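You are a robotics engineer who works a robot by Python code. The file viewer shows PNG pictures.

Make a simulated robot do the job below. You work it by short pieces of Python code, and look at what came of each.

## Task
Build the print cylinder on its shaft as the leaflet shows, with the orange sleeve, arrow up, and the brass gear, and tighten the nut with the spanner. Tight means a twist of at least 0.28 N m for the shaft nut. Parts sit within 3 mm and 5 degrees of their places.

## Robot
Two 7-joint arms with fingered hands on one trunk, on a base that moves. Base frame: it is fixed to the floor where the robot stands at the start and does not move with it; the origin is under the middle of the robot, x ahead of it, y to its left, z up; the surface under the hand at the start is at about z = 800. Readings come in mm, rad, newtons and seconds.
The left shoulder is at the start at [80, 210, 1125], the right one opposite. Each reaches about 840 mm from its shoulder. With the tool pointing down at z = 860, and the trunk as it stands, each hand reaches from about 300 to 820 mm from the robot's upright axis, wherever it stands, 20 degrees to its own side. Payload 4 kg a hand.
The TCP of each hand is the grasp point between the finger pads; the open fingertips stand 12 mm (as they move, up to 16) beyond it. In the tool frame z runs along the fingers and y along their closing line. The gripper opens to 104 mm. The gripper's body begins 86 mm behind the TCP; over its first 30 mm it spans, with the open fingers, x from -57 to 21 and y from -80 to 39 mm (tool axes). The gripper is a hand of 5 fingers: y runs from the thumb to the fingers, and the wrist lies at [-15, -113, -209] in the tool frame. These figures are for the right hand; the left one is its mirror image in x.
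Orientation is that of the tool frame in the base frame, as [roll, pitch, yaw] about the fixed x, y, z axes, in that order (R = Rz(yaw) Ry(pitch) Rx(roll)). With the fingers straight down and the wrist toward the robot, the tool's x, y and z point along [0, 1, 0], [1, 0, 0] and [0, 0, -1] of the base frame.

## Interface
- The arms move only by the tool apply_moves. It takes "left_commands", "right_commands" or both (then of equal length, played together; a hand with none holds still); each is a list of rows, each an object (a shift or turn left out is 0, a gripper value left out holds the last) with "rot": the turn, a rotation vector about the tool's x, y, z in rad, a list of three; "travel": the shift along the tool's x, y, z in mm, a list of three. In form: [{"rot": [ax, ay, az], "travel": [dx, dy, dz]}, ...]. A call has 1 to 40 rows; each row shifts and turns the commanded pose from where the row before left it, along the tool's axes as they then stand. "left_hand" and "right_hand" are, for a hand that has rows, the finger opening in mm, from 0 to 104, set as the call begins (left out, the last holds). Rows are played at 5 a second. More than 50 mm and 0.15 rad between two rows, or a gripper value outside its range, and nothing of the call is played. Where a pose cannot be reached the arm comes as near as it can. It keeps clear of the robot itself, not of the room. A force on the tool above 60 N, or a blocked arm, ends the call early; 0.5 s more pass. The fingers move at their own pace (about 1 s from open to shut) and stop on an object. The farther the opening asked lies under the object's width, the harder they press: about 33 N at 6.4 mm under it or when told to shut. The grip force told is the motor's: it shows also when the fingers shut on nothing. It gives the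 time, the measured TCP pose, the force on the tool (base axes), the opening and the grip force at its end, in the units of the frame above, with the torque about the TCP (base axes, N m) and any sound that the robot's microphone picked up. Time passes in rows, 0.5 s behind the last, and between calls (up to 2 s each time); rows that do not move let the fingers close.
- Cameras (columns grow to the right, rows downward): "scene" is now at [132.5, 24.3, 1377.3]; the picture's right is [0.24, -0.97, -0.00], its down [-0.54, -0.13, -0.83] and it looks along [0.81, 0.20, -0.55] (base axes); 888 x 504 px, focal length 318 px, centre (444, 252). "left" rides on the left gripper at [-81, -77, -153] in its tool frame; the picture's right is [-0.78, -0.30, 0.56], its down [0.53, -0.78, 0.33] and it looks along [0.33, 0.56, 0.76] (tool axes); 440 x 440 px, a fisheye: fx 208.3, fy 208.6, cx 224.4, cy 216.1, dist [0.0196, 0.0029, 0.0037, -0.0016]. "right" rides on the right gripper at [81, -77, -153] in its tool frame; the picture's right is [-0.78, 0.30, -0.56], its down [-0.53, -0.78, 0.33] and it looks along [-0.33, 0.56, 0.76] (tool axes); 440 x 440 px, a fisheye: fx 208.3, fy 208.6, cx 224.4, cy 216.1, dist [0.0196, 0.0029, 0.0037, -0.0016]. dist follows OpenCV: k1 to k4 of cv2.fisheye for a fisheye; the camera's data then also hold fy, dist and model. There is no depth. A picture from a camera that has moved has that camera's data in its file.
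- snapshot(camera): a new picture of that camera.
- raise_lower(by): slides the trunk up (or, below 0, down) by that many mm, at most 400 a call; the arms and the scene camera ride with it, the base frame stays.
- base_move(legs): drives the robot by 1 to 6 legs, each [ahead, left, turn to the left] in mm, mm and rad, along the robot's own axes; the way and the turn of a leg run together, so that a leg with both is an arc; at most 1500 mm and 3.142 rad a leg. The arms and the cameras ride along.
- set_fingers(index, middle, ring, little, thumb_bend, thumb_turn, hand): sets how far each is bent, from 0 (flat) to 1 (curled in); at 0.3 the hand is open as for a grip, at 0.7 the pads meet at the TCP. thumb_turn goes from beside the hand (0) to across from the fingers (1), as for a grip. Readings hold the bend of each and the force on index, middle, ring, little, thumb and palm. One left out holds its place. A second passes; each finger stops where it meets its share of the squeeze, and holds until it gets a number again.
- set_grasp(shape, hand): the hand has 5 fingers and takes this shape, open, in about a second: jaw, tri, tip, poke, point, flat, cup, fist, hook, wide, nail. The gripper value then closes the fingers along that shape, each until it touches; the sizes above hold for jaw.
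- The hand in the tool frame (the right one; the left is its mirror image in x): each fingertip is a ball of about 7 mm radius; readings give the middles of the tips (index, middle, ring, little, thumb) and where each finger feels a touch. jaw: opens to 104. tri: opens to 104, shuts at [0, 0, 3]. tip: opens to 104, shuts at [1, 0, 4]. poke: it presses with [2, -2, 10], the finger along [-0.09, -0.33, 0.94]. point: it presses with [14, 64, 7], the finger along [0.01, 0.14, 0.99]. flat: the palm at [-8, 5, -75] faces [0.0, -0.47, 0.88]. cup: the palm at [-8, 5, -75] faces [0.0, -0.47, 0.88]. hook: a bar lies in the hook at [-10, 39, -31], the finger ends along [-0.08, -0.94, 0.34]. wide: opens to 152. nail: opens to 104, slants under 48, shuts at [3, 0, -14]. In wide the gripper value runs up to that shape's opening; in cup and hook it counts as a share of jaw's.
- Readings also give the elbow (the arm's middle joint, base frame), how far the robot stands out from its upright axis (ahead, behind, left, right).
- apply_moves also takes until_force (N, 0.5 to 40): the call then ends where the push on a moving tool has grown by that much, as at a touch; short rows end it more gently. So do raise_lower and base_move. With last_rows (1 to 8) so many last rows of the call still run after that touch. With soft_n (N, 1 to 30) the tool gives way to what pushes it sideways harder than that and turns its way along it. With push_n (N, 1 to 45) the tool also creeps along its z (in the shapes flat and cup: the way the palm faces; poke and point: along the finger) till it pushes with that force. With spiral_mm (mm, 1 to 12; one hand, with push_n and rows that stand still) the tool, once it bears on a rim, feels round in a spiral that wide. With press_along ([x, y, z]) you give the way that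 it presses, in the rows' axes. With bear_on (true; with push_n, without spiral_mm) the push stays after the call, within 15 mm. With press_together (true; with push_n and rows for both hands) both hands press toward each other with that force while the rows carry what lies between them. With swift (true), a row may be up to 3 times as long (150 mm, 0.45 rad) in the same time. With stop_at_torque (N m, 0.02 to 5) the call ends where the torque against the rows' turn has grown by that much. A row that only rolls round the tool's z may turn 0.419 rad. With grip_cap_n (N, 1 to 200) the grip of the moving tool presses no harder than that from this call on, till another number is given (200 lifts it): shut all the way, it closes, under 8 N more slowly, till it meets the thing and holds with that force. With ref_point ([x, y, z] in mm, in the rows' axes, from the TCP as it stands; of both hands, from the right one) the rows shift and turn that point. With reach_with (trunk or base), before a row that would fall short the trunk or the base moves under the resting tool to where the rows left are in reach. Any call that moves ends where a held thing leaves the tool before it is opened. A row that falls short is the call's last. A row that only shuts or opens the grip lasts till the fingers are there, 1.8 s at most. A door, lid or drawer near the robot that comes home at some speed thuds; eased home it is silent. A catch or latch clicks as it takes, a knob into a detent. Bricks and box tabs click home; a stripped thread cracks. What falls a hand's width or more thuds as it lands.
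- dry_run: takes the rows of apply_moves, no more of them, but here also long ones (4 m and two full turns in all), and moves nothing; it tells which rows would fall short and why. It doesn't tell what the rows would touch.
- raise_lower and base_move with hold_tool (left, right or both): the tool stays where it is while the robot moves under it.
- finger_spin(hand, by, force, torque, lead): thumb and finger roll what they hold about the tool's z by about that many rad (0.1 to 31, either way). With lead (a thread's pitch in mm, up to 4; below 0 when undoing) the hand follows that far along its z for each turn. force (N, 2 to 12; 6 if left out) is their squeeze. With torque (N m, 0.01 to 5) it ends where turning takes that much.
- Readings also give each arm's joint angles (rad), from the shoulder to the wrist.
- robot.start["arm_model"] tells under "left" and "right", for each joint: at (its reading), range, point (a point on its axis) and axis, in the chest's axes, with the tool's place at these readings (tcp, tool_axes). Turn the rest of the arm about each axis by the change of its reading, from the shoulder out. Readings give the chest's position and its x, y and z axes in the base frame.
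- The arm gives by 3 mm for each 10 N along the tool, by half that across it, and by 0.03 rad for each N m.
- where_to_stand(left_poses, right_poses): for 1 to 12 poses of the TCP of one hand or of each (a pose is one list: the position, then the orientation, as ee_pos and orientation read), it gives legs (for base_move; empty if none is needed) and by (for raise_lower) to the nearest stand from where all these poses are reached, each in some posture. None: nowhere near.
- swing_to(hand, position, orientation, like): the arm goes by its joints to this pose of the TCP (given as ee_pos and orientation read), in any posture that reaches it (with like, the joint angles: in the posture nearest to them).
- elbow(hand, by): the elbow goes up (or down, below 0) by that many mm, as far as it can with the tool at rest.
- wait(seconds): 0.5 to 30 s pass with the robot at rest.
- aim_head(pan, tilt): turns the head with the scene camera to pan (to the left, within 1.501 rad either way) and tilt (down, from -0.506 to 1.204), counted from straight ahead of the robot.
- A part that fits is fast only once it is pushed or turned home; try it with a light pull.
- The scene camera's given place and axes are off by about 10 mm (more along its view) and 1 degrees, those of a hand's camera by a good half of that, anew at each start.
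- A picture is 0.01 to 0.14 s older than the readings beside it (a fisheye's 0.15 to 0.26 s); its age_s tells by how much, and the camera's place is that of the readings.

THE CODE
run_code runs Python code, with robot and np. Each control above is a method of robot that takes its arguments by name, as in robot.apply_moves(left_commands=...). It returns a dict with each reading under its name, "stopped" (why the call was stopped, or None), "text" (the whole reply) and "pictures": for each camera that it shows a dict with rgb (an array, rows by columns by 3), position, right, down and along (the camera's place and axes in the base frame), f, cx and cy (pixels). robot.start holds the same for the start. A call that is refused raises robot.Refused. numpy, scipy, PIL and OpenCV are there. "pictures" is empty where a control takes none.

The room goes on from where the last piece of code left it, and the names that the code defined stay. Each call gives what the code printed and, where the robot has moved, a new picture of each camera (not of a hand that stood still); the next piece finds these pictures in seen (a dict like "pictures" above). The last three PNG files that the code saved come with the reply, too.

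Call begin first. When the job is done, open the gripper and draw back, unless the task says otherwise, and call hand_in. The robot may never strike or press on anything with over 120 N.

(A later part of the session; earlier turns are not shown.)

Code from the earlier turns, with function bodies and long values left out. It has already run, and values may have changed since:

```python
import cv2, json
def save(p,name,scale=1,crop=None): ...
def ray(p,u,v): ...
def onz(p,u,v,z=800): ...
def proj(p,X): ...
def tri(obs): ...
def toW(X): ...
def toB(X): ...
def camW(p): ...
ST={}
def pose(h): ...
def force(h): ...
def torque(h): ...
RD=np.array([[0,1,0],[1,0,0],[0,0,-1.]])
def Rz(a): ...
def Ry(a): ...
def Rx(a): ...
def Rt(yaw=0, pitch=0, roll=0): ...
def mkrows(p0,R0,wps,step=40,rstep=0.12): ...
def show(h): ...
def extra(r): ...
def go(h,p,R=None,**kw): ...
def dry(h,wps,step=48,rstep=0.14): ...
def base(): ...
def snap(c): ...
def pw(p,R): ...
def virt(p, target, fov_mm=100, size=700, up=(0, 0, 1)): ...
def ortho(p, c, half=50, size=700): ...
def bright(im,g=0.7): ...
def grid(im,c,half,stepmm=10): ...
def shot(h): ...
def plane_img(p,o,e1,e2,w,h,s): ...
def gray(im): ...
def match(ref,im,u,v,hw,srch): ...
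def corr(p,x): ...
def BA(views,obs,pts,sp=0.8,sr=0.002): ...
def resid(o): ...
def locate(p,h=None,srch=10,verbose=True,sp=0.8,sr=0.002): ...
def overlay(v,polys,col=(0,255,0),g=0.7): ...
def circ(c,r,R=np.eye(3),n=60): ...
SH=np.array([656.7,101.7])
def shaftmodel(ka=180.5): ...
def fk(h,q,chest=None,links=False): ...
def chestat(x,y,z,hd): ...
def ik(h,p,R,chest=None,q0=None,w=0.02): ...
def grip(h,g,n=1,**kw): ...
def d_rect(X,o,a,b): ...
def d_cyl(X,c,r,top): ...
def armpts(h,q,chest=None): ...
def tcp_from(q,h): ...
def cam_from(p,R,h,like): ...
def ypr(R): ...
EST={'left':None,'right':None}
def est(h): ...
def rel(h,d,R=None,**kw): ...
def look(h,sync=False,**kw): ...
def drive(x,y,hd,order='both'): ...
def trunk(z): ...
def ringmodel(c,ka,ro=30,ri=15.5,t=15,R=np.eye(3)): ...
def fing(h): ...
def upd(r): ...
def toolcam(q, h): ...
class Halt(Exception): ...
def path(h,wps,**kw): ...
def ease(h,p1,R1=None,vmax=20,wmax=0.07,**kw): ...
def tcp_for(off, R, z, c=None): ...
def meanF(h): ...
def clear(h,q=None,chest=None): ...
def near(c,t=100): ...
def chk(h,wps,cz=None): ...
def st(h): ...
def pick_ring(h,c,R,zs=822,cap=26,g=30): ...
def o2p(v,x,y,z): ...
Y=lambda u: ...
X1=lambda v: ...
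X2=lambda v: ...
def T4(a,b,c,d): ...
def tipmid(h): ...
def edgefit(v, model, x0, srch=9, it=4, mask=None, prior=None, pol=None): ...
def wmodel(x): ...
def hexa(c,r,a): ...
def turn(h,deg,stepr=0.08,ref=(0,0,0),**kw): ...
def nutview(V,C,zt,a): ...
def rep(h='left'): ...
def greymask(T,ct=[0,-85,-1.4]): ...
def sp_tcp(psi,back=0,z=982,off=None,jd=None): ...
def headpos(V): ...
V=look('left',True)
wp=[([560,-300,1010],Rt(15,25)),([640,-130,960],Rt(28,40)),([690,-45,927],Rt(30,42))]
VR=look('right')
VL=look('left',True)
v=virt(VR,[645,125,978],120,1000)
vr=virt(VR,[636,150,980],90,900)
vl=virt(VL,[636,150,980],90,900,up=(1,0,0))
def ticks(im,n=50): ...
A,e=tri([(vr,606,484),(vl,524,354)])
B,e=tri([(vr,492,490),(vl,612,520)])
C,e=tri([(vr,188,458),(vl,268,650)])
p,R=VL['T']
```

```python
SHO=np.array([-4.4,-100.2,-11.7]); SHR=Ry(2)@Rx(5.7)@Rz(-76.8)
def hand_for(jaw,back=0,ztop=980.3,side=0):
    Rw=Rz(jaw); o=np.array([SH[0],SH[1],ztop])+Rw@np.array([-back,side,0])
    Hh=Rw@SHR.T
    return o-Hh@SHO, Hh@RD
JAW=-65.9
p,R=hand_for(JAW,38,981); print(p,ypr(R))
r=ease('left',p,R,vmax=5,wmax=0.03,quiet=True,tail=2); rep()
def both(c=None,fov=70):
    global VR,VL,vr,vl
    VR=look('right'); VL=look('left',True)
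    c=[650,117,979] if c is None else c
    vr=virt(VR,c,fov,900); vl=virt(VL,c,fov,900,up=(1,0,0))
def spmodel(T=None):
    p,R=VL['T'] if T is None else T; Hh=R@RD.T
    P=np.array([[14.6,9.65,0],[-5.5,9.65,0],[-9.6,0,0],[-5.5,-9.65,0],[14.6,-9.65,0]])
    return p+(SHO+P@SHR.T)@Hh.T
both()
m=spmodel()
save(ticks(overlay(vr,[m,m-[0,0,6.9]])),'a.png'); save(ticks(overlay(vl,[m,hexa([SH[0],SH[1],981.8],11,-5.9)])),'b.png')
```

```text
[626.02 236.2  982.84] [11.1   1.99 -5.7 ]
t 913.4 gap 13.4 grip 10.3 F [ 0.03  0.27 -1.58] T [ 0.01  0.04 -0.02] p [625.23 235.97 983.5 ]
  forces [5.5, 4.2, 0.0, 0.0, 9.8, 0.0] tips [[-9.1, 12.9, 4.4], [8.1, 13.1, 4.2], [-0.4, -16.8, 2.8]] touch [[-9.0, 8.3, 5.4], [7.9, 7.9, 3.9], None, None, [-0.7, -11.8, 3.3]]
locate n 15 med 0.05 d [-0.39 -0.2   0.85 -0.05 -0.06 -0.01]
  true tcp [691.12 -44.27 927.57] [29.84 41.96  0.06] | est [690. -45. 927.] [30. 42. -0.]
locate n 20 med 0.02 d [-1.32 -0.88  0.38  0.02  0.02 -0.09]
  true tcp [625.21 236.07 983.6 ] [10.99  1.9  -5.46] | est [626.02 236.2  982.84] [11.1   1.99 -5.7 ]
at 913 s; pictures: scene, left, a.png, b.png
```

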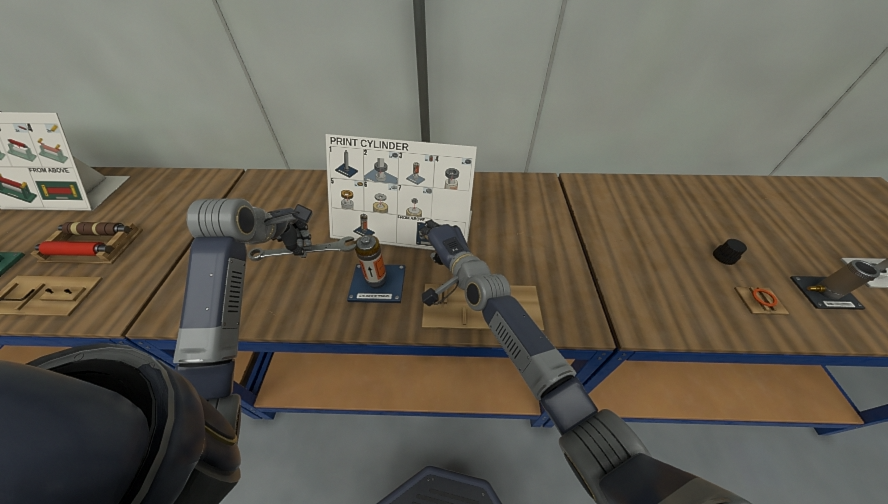

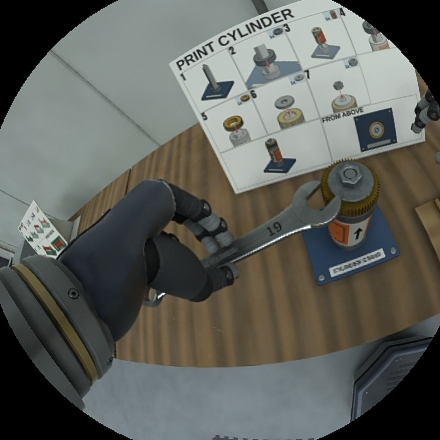

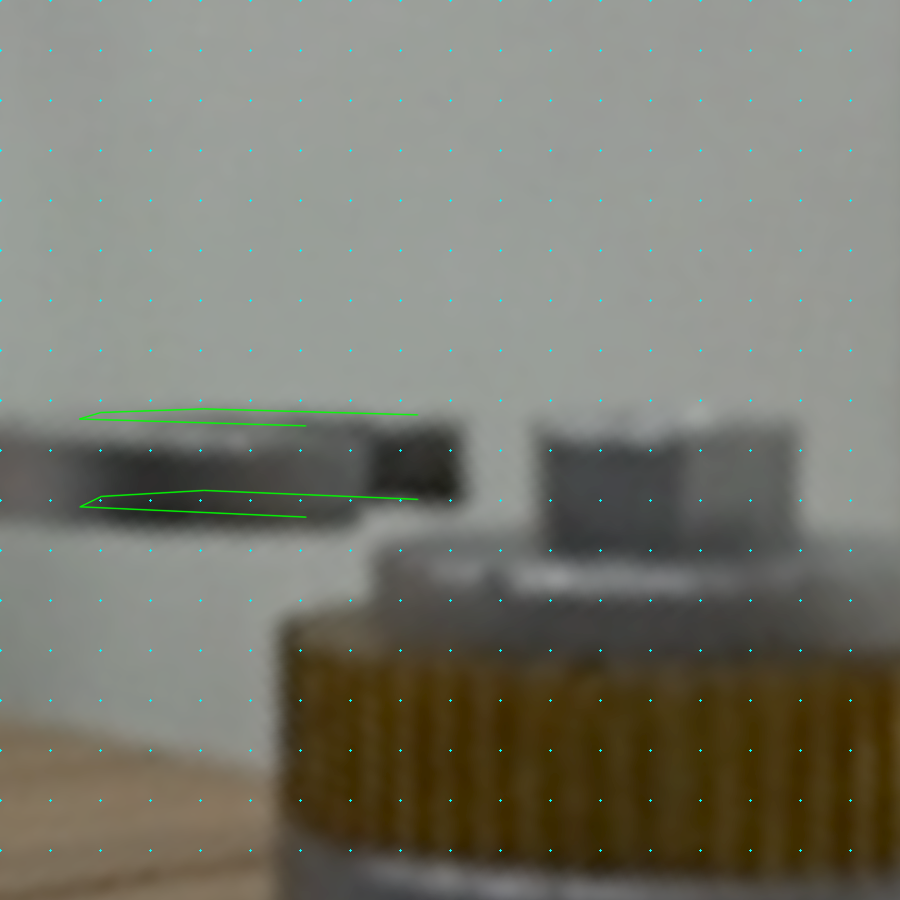

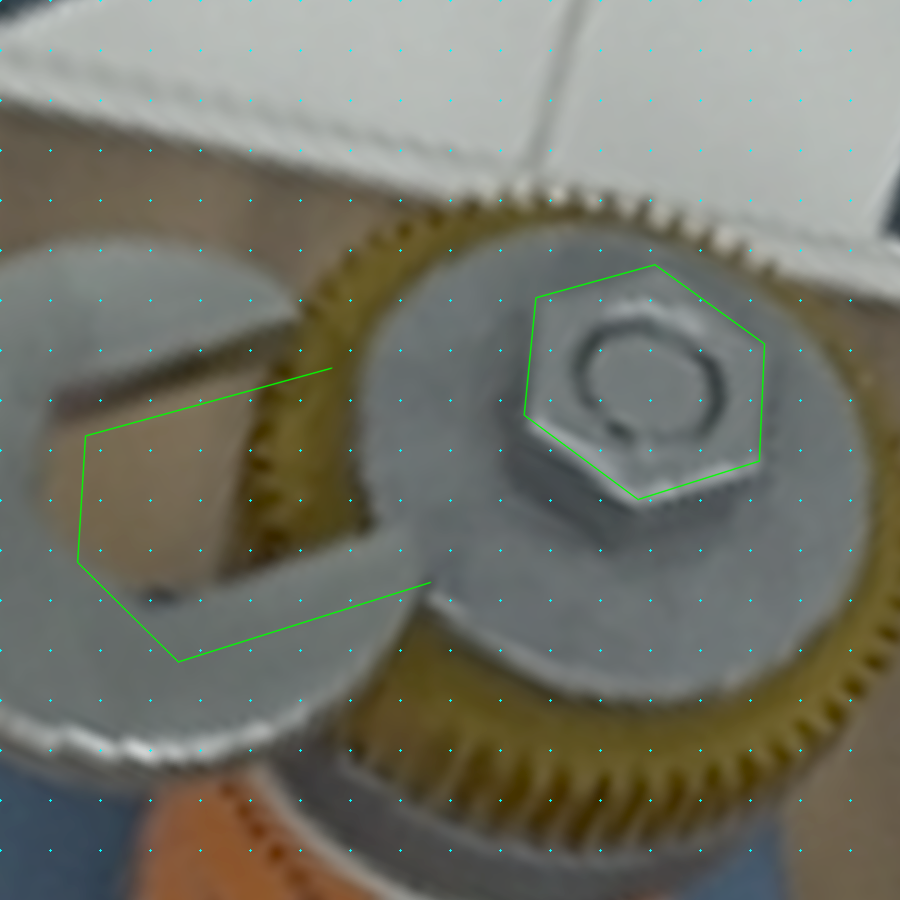

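```python
def inh(X):
    p,R=VL['T']; return (RD@R.T@(X-p))
A,e=tri([(vr,465,425),(vl,300,312)]); print('far tip',A,e,inh(A))
B,e=tri([(vr,368,432),(vl,412,522)]); print('near tip',B,e,inh(B))
def headh(V,size=800):
    # picture of the head's top plane in the spanner model's frame (up = jaw's left side, right = along the jaw)
    T=toolcam(V,'left'); s=60/size
    uu,vv=np.meshgrid(np.arange(size)-size/2,np.arange(size)-size/2)
    X=np.stack([uu*s,-vv*s,0*uu],-1).reshape(-1,3)@SHR.T+SHO
    uv=proj(T,X).reshape(size,size,2).astype(np.float32)
    im=bright(cv2.remap(T['rgb'],uv[...,0],uv[...,1],cv2.INTER_CUBIC),0.7).copy()
    P=np.array([[14.6,9.65],[-5.5,9.65],[-9.6,0],[-5.5,-9.65],[14.6,-9.65]])
    cv2.polylines(im,[np.round(np.stack([P[:,0]/s+size/2,-P[:,1]/s+size/2],1)).astype(np.int32)],False,(0,255,0),1,cv2.LINE_AA)
    for a in range(-25,26,5):
        for b in range(-25,26,5): cv2.circle(im,(int(a/s+size/2),int(b/s+size/2)),1,(0,255,255),-1)
    return im
save(np.hstack([headh(V,700),headh(VL,700)]),'a.png')
```

```text
far tip [661.19 128.87 979.81] [array([-6.1,  3.5]), array([ 4.7, -5.7])] [  14.74 -111.18  -14.92]
near tip [643.34 119.79 980.22] [array([-7.3,  3.9]), array([ 5.2, -6.6])] [  -4.49 -116.76  -14.39]
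at 913 s; pictures: a.png
```

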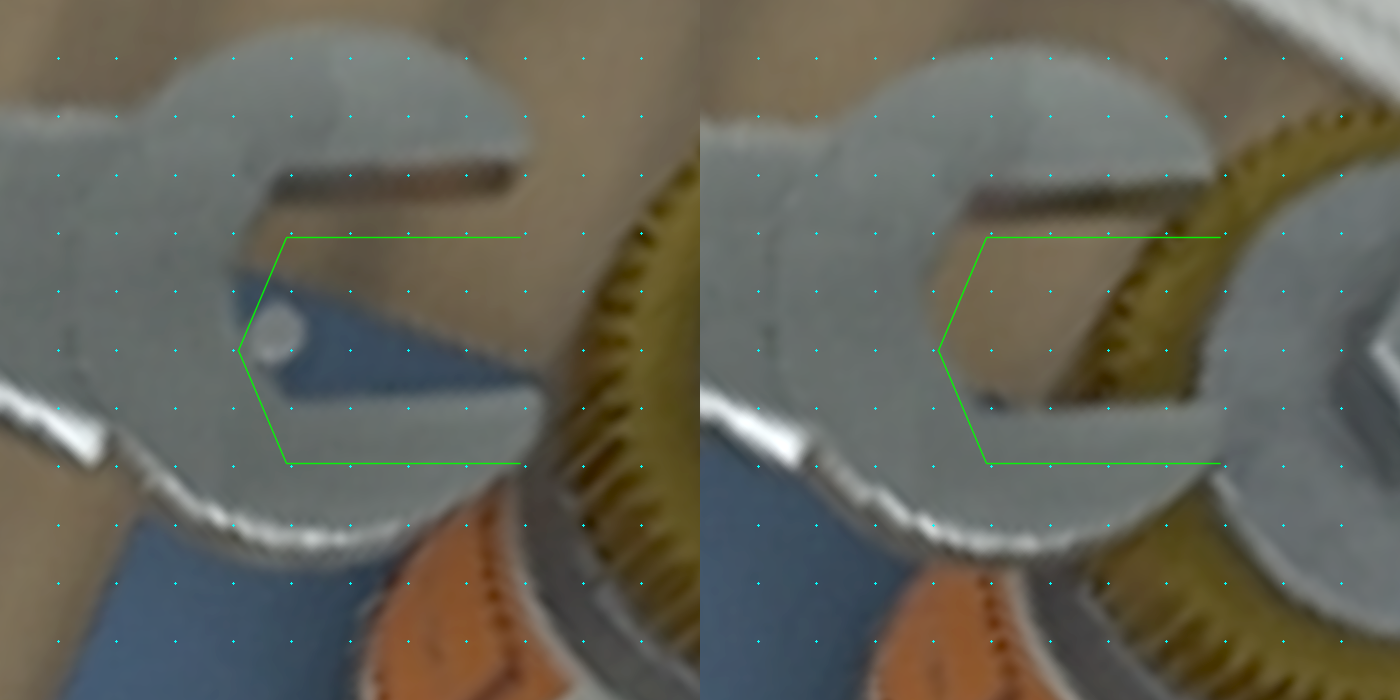

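```python
SHO=SHO+SHR@np.array([-0.3,4.7,0]); SHO[2]=-13.0; SHR=Ry(1.5)@Rx(6.3)@Rz(-75.3)
p,R=hand_for(JAW,26,980.8); print(p,ypr(R))
r=ease('left',p,R,vmax=4,wmax=0.03,quiet=True,tail=1); rep()
both([653,110,979])
m=spmodel()
save(ticks(overlay(vr,[m,m-[0,0,6.9]])),'a.png'); save(ticks(overlay(vl,[m,hexa([SH[0],SH[1],981.8],11,-5.9)])),'b.png')
```

```text
[629.36 223.69 982.87] [ 9.56  1.49 -6.3 ]
t 915.1 gap 13.0 grip 10.2 F [ 0.03  0.27 -1.58] T [ 0.03 -0.   -0.01] p [629.65 221.32 981.7 ]
  forces [5.0, 4.2, 0.1, 0.0, 9.3, 0.1] tips [[-8.1, 12.2, 3.9], [9.4, 13.4, 4.3], [0.7, -17.1, 3.2]] touch [[-7.2, 8.1, 5.4], [9.1, 9.4, 4.2], None, None, [0.3, -10.6, 2.7]]
locate n 15 med 0.03 d [-0.44 -0.25  0.82 -0.05 -0.05 -0.01]
  true tcp [691.09 -44.24 927.6 ] [29.84 41.96  0.06] | est [690. -45. 927.] [30. 42. -0.]
locate n 21 med 0.03 d [-2.56 -0.65 -0.01 -0.02 -0.16 -0.22]
  true tcp [629.57 224.35 982.7 ] [ 9.81  1.57 -6.62] | est [629.36 223.69 982.87] [ 9.56  1.49 -6.3 ]
at 915 s; pictures: scene, left, a.png, b.png
```

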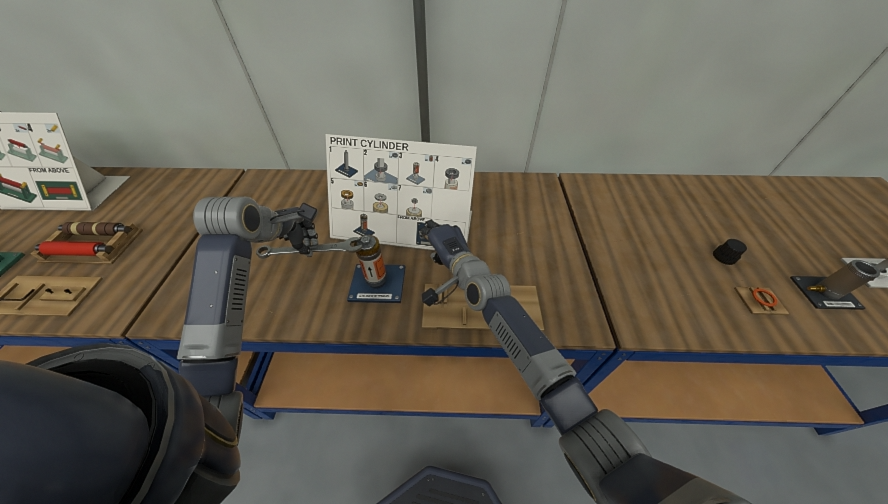

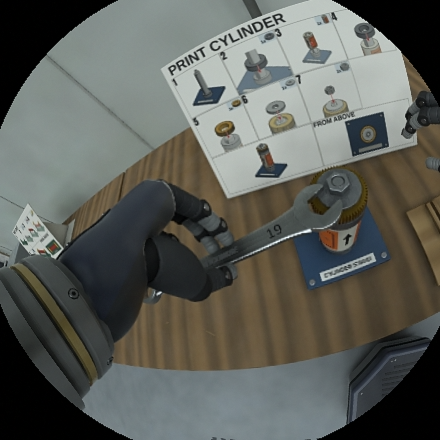

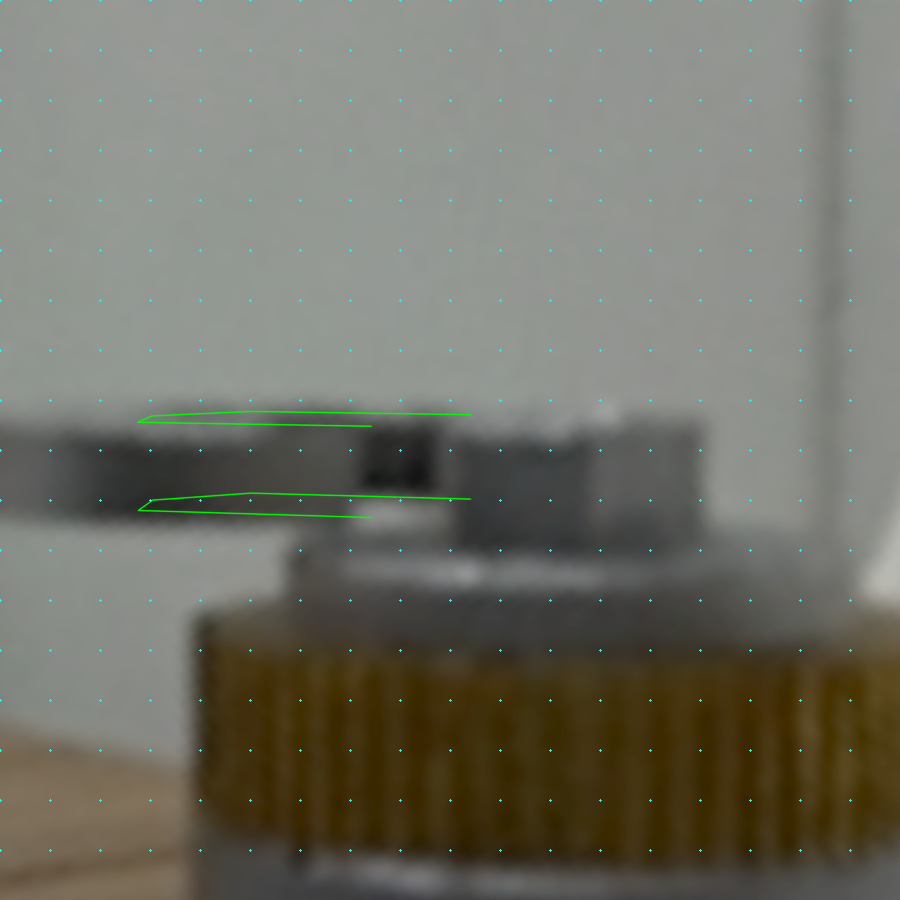

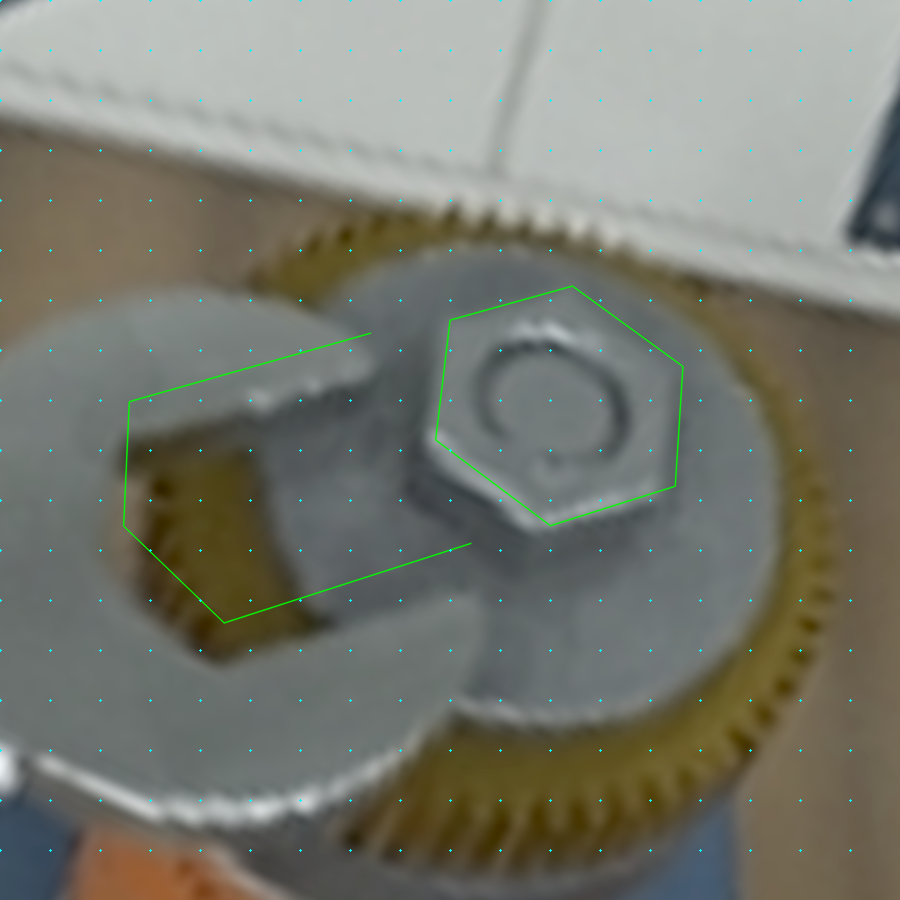

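```python
SHO=SHO+SHR@np.array([0,-2.4,0]); SHR=Ry(1.5)@Rx(6.3)@Rz(-76.0)
wps=[hand_for(JAW,b,980.3) for b in (25,23,21,19,17,15,13,11,9,7,5,3,1,-1)]
r=path('left',wps,step=3,until_force=3); rep()
both([655,105,979])
m=spmodel()
save(ticks(overlay(vr,[m,m-[0,0,6.9]])),'a.png'); save(ticks(overlay(vl,[m,hexa([SH[0],SH[1],981.8],11,-5.9)])),'b.png')
```

```text
left p [640.52 200.25 982.7 ] yaw,pitch,roll [ 9.96  1.34 -6.53] F [ 0.29  2.61 -1.7 ] T [ 0.05 -0.01  0.03] gap 13.9 grip 10.3 stop: stopped in row 14 (left hand): the force on the tool changed by as much as was asked; the commanded pose now lies on the row's line, as far along as the tool got
   > left_touch: [[-8.2, 7.6, 4.8], [9.1, 9.6, 4.2], -, -, [0.3, -11.3, 2.4]]
   > left joints allow a turn about the tool's z of: [2.618, -1.396]
   > stopped in row 14 (left hand): the force on the tool changed by as much as was asked; the commanded pose now lies on the row's line, as far along as the tool got
t 918.7 gap 13.9 grip 10.3 F [ 0.03  0.27 -1.58] T [ 0.05 -0.01  0.03] p [640.52 200.25 982.7 ]
  forces [5.7, 4.1, 0.0, 0.0, 9.6, 0.0] tips [[-8.1, 12.2, 3.9], [9.4, 13.4, 4.3], [0.1, -17.4, 3.0]] touch [[-8.2, 7.6, 4.8], [9.1, 9.6, 4.2], None, None, [0.3, -11.3, 2.4]]
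locate n 15 med 0.03 d [-0.42 -0.31  0.75 -0.04 -0.07  0.  ]
  true tcp [690.93 -44.09 927.61] [29.84 41.95  0.08] | est [690. -45. 927.] [30. 42. -0.]
locate n 21 med 0.03 d [-1.25 -1.   -0.64  0.07  0.01 -0.02]
  true tcp [640.93 200.57 983.71] [10.02  1.43 -6.52] | est [640.52 200.25 982.7 ] [ 9.96  1.34 -6.53]
at 919 s; pictures: scene, left, a.png, b.png
```

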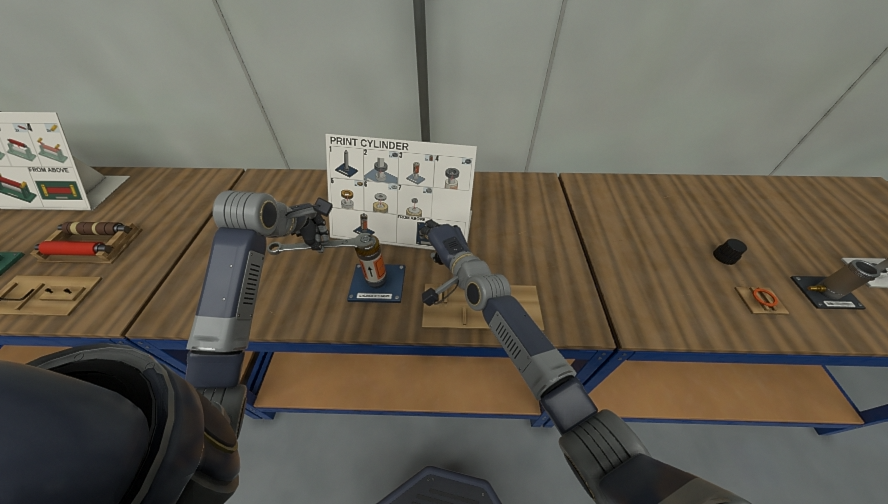

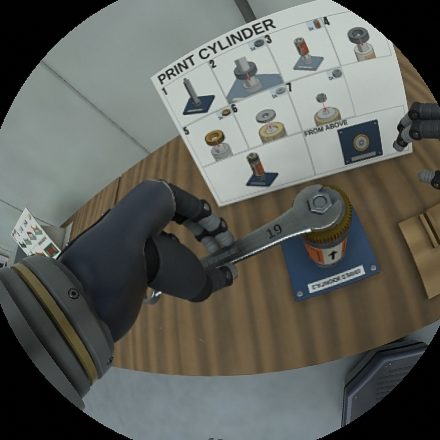

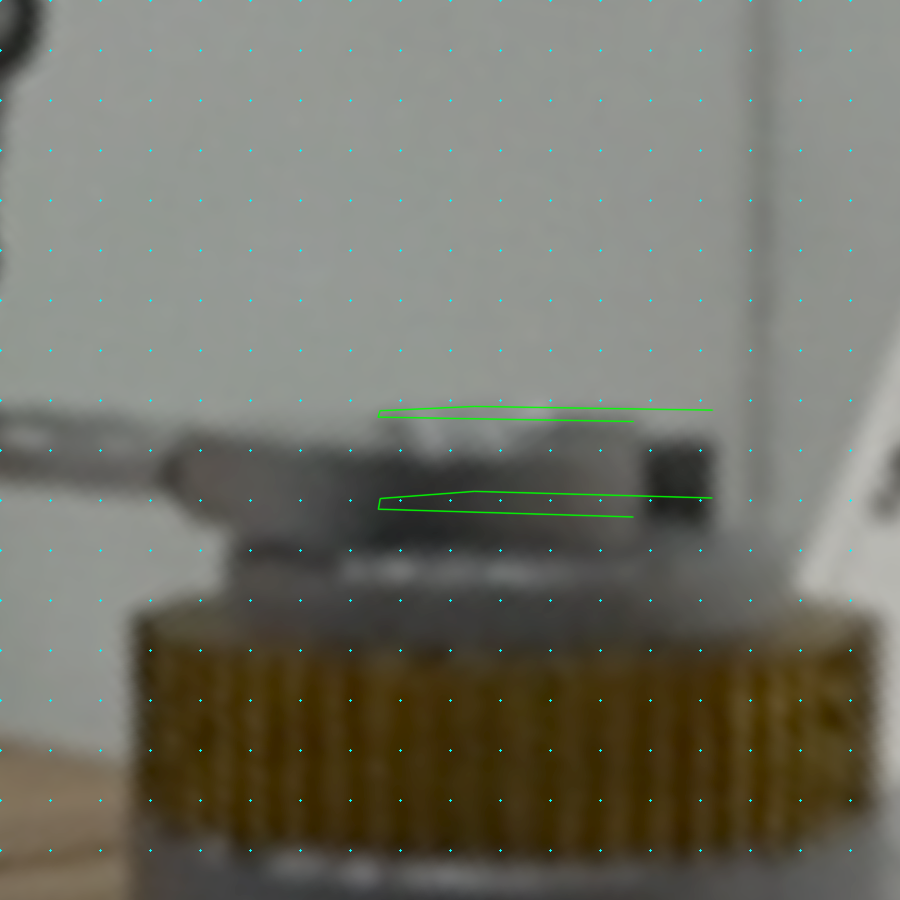

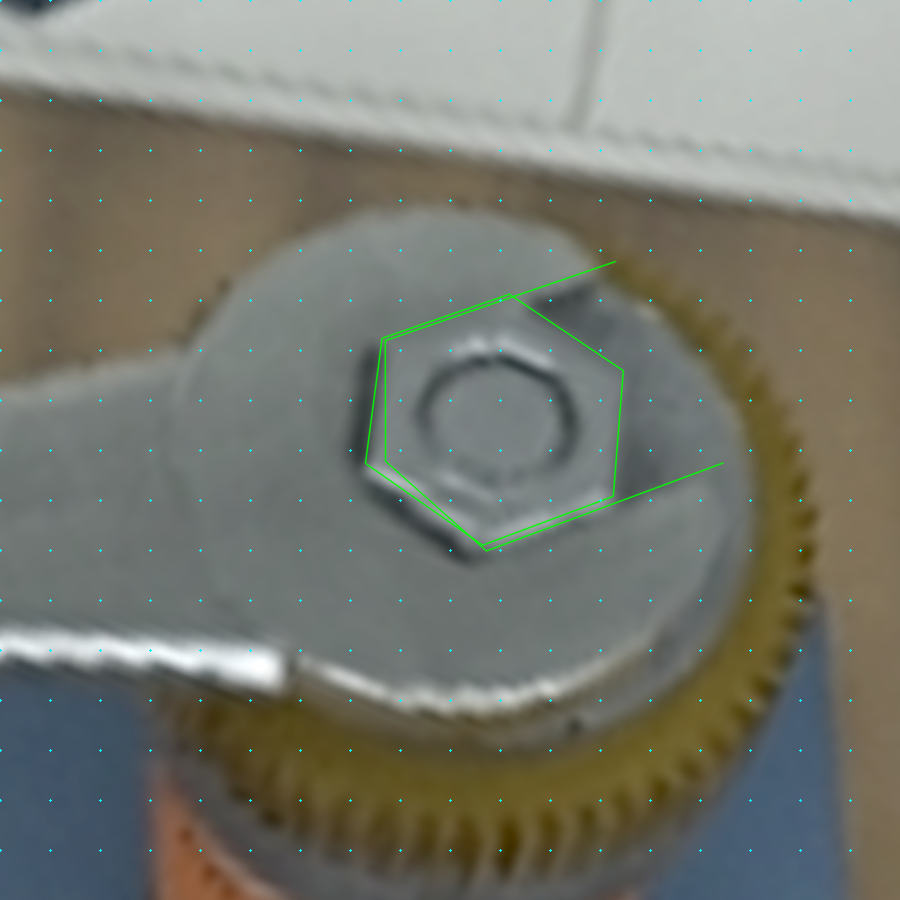

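```python
P0,R0=VL['T']; P0=P0+[0,0,-1.5]
AX=np.array([SH[0],SH[1],0.])
def at_angle(a,dr=0):
    p=P0-AX; p=p+dr*np.r_[p[:2]/np.linalg.norm(p[:2]),0]
    return AX+Rz(a)@p, Rz(a)@R0
def twist():
    F=meanF('left'); T=torque('left'); r_=(est('left')[0]-AX)/1000
    er=r_[:2]/np.linalg.norm(r_[:2])
    return T[2]+r_[0]*F[1]-r_[1]*F[0], r_[0]*F[1]-r_[1]*F[0], F[:2]@er, F[2]
LOG=[]
def step_to(a,dr=0,tail=3):
    global ANG
    p,R=at_angle(a,dr); r=go('left',p,R,step=3,rstep=0.03,tail=tail,quiet=True); ANG=a
    M,Mf,Fr,Fz=twist(); LOG.append((a,M,Mf,Fr))
    snd=[l for l in r['text'].split('\n') if 'sound' in l.lower() or 'heard' in l.lower()]
    print('a %.1f M %.3f (force part %.3f) radial %.1f Fz %.1f'%(a,M,Mf,Fr,Fz),[ST['left_finger forces'][i] for i in (0,1,4)],[ST['left_fingertips'][i] for i in (0,1,4)],snd)
    return M
ANG=0
step_to(0)
for a in np.arange(-1,-12.1,-1):
    if step_to(a)>0.25: break
both([655,105,979])
save(ticks(bright(vr['rgb'],0.7)),'a.png'); save(ticks(overlay(vl,[hexa([SH[0],SH[1],981.8],11,-5.9)])),'b.png')
```

```text
a 0.0 M 0.045 (force part -0.005) radial 1.8 Fz -1.3 [5.6, 3.9, 9.4] [[-8.5, 12.7, 4.2], [9.4, 13.4, 4.3], [0.1, -17.4, 3.0]] []
a -1.0 M 0.038 (force part -0.012) radial 1.2 Fz -1.6 [5.6, 3.8, 9.5] [[-8.5, 12.7, 4.2], [9.4, 13.4, 4.3], [0.1, -17.4, 3.0]] []
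a -2.0 M 0.022 (force part 0.042) radial 1.8 Fz -1.7 [5.5, 3.7, 9.6] [[-8.5, 12.7, 4.2], [9.4, 13.4, 4.3], [0.1, -17.4, 3.0]] []
a -3.0 M 0.086 (force part 0.026) radial 2.5 Fz -1.5 [5.4, 3.7, 9.8] [[-8.5, 12.7, 4.2], [8.5, 12.8, 3.8], [0.1, -17.4, 3.0]] []
a -4.0 M 0.091 (force part 0.091) radial 2.0 Fz -1.3 [5.4, 3.4, 9.9] [[-7.7, 11.7, 3.6], [8.5, 12.8, 3.8], [-1.1, -16.5, 3.0]] []
a -5.0 M 0.179 (force part 0.149) radial 2.1 Fz -1.4 [5.0, 3.2, 9.5] [[-7.7, 11.7, 3.6], [8.5, 12.8, 3.8], [-0.3, -17.6, 3.2]] []
a -6.0 M 0.170 (force part 0.180) radial 1.4 Fz -1.6 [4.9, 3.0, 9.7] [[-7.7, 11.7, 3.6], [8.5, 12.8, 3.8], [-0.3, -17.6, 3.2]] []
a -7.0 M 0.216 (force part 0.186) radial 0.9 Fz -1.4 [4.9, 3.1, 9.7] [[-7.7, 11.7, 3.6], [8.5, 12.8, 3.8], [-0.3, -17.6, 3.2]] []
a -8.0 M 0.191 (force part 0.151) radial 0.9 Fz -1.6 [5.3, 3.0, 9.8] [[-7.7, 11.7, 3.6], [8.5, 12.8, 3.8], [-0.3, -17.6, 3.2]] []
a -9.0 M 0.181 (force part 0.171) radial 1.6 Fz -1.7 [5.2, 3.0, 9.8] [[-7.7, 11.7, 3.6], [9.2, 12.4, 3.9], [-0.3, -17.6, 3.2]] []
a -10.0 M 0.191 (force part 0.181) radial 2.0 Fz -1.4 [5.4, 3.0, 10.0] [[-7.7, 11.7, 3.6], [9.2, 12.4, 3.9], [-0.3, -17.6, 3.2]] []
a -11.0 M 0.211 (force part 0.171) radial 1.6 Fz -1.9 [5.4, 3.2, 9.8] [[-7.7, 11.7, 3.6], [9.2, 12.4, 3.9], [-0.3, -17.6, 3.2]] []
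a -12.0 M 0.217 (force part 0.177) radial 2.4 Fz -1.6 [5.2, 3.0, 10.0] [[-7.7, 11.7, 3.6], [9.2, 12.4, 3.9], [-0.3, -17.6, 3.2]] []
locate n 15 med 0.05 d [-0.43 -0.25  0.86 -0.05 -0.08 -0.  ]
  true tcp [690.91 -43.94 927.65] [29.86 41.95  0.06] | est [690. -45. 927.] [30. 42. -0.]
locate n 22 med 0.02 d [ 0.39  0.36 -0.09 -0.1   0.04  0.08]
  true tcp [661.37 201.63 981.61] [-1.91  1.44 -6.13] | est [661.84 201.69 982.21] [-1.98  1.43 -6.52]
at 931 s; pictures: scene, left, a.png, b.png
```

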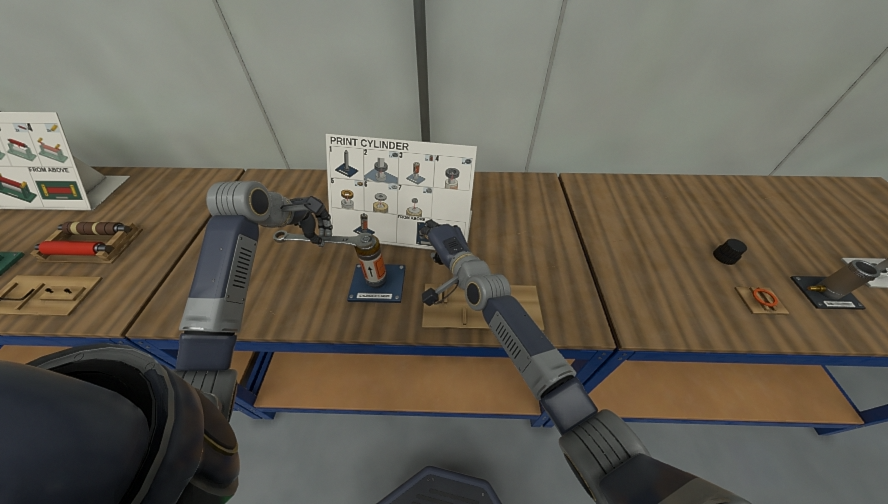

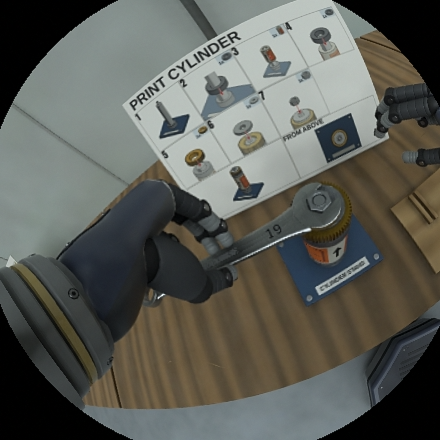

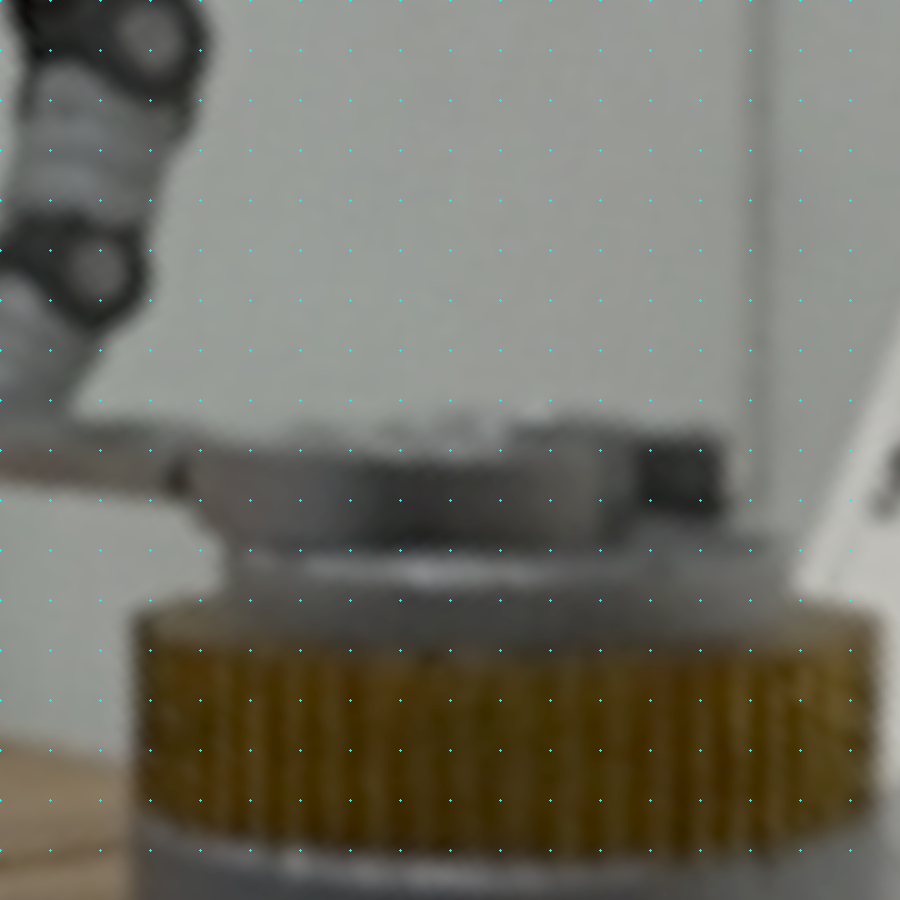

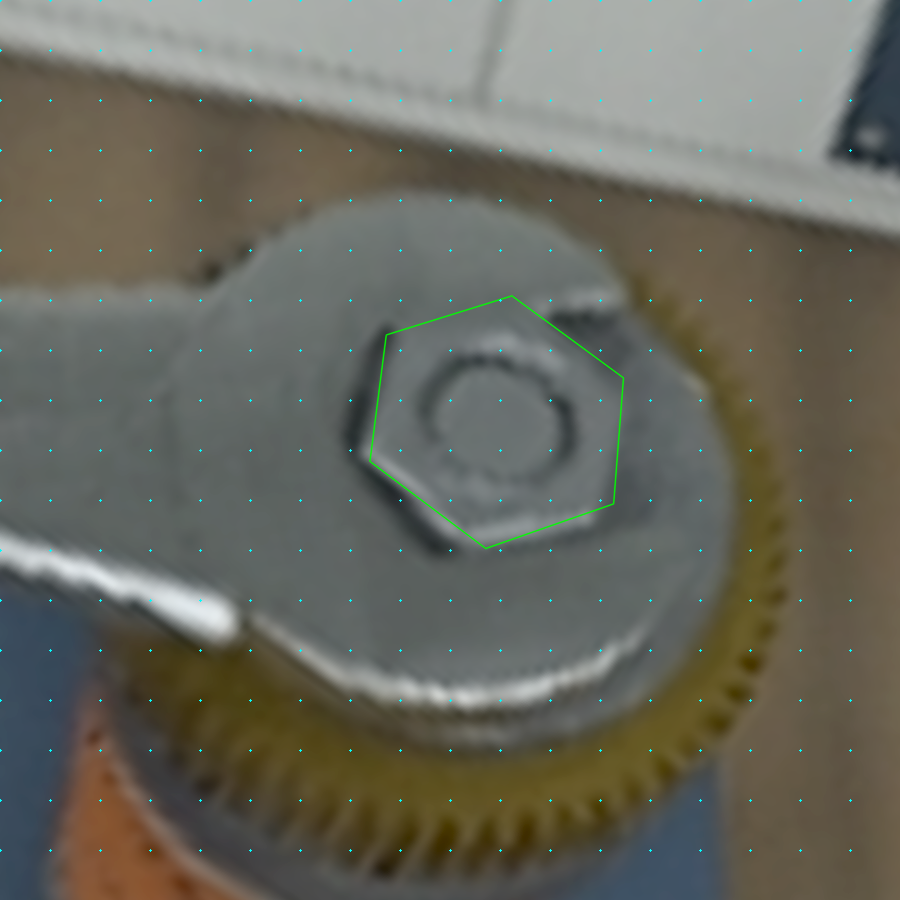

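```python
for a in np.arange(-13.5,-36.1,-1.5):
    step_to(a)
    if np.mean([l[1] for l in LOG[-2:]])>0.43 or LOG[-1][1]>0.5: break
    tp=ST['left_fingertips']
    if abs(tp[4][0])>3.5 or min(tp[0][2],tp[1][2])<1.5: print('fingers shifting'); break
both([655,105,979])
save(ticks(bright(vr['rgb'],0.7)),'a.png'); save(ticks(overlay(vl,[hexa([SH[0],SH[1],981.8],11,-5.9+ANG+4)])),'b.png')
```

```text
a -13.5 M 0.168 (force part 0.188) radial 1.5 Fz -1.7 [4.7, 2.8, 9.7] [[-7.7, 11.7, 3.6], [9.2, 12.4, 3.9], [-0.3, -17.6, 3.2]] []
a -15.0 M 0.223 (force part 0.243) radial 1.1 Fz -1.7 [4.6, 2.9, 9.8] [[-7.7, 11.7, 3.6], [9.2, 12.4, 3.9], [-0.3, -17.6, 3.2]] []
a -16.5 M 0.281 (force part 0.241) radial 0.9 Fz -1.5 [4.4, 3.3, 9.9] [[-8.2, 12.2, 3.7], [9.2, 12.4, 3.9], [-0.3, -17.6, 3.2]] []
a -18.0 M 0.171 (force part 0.181) radial 1.6 Fz -1.6 [4.4, 3.3, 10.0] [[-8.2, 12.2, 3.7], [9.2, 12.4, 3.9], [-0.3, -17.6, 3.2]] []
a -19.5 M 0.188 (force part 0.188) radial 0.9 Fz -1.6 [4.4, 3.3, 9.8] [[-8.2, 12.2, 3.7], [9.2, 12.4, 3.9], [-0.3, -17.6, 3.2]] []
a -21.0 M 0.247 (force part 0.197) radial 1.2 Fz -1.4 [4.4, 3.2, 10.1] [[-8.2, 12.2, 3.7], [9.2, 12.4, 3.9], [-0.3, -17.6, 3.2]] []
a -22.5 M 0.240 (force part 0.240) radial 1.6 Fz -1.6 [4.3, 3.1, 10.0] [[-8.2, 12.2, 3.7], [9.2, 12.4, 3.9], [-0.3, -17.6, 3.2]] []
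a -24.0 M 0.216 (force part 0.206) radial 1.5 Fz -1.8 [5.4, 2.6, 10.3] [[-8.2, 12.2, 3.7], [9.0, 13.8, 3.8], [-0.3, -17.6, 3.2]] []
a -25.5 M 0.273 (force part 0.213) radial 1.4 Fz -1.4 [5.2, 2.5, 10.3] [[-8.2, 12.2, 3.7], [9.0, 13.8, 3.8], [-0.3, -17.6, 3.2]] []
a -27.0 M 0.268 (force part 0.268) radial 1.2 Fz -1.5 [5.2, 2.5, 10.2] [[-8.2, 12.2, 3.7], [9.0, 13.8, 3.8], [-0.3, -17.6, 3.2]] []
a -28.5 M 0.240 (force part 0.230) radial 2.4 Fz -1.8 [5.3, 1.9, 10.0] [[-7.6, 12.0, 4.3], [9.0, 13.8, 3.8], [-0.3, -17.6, 3.2]] []
a -30.0 M 0.309 (force part 0.299) radial 1.3 Fz -1.5 [4.9, 1.9, 9.9] [[-7.6, 12.0, 4.3], [8.7, 13.5, 4.7], [-0.3, -17.6, 3.2]] []
a -31.5 M 0.282 (force part 0.282) radial 1.9 Fz -1.4 [4.8, 1.9, 10.0] [[-7.6, 12.0, 4.3], [8.7, 13.5, 4.7], [-0.3, -17.6, 3.2]] []
a -33.0 M 0.343 (force part 0.303) radial 2.1 Fz -1.6 [4.6, 2.7, 10.4] [[-9.1, 11.8, 3.9], [8.2, 11.9, 4.0], [-0.3, -17.6, 3.2]] []
a -34.5 M 0.286 (force part 0.306) radial 1.7 Fz -0.9 [4.6, 2.6, 10.3] [[-9.1, 11.8, 3.9], [8.2, 11.9, 4.0], [-0.3, -17.6, 3.2]] []
a -36.0 M 0.389 (force part 0.329) radial 2.8 Fz -1.4 [4.5, 2.6, 10.2] [[-9.1, 11.8, 3.9], [8.2, 11.9, 4.0], [-0.3, -17.6, 3.2]] []
locate n 15 med 0.04 d [-0.19 -0.71  2.11 -0.01 -0.02 -0.06]
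  true tcp [691.19 -43.81 927.59] [29.87 42.    0.04] | est [690. -45. 927.] [30. 42. -0.]
locate n 18 med 0.03 d [-0.5   0.   -0.3  -0.05 -0.    0.05]
  true tcp [700.15 191.72 982.6 ] [-25.81   1.38  -6.56] | est [702.06 190.96 982.21] [-25.98   1.43  -6.52]
at 946 s; pictures: scene, left, a.png, b.png
```

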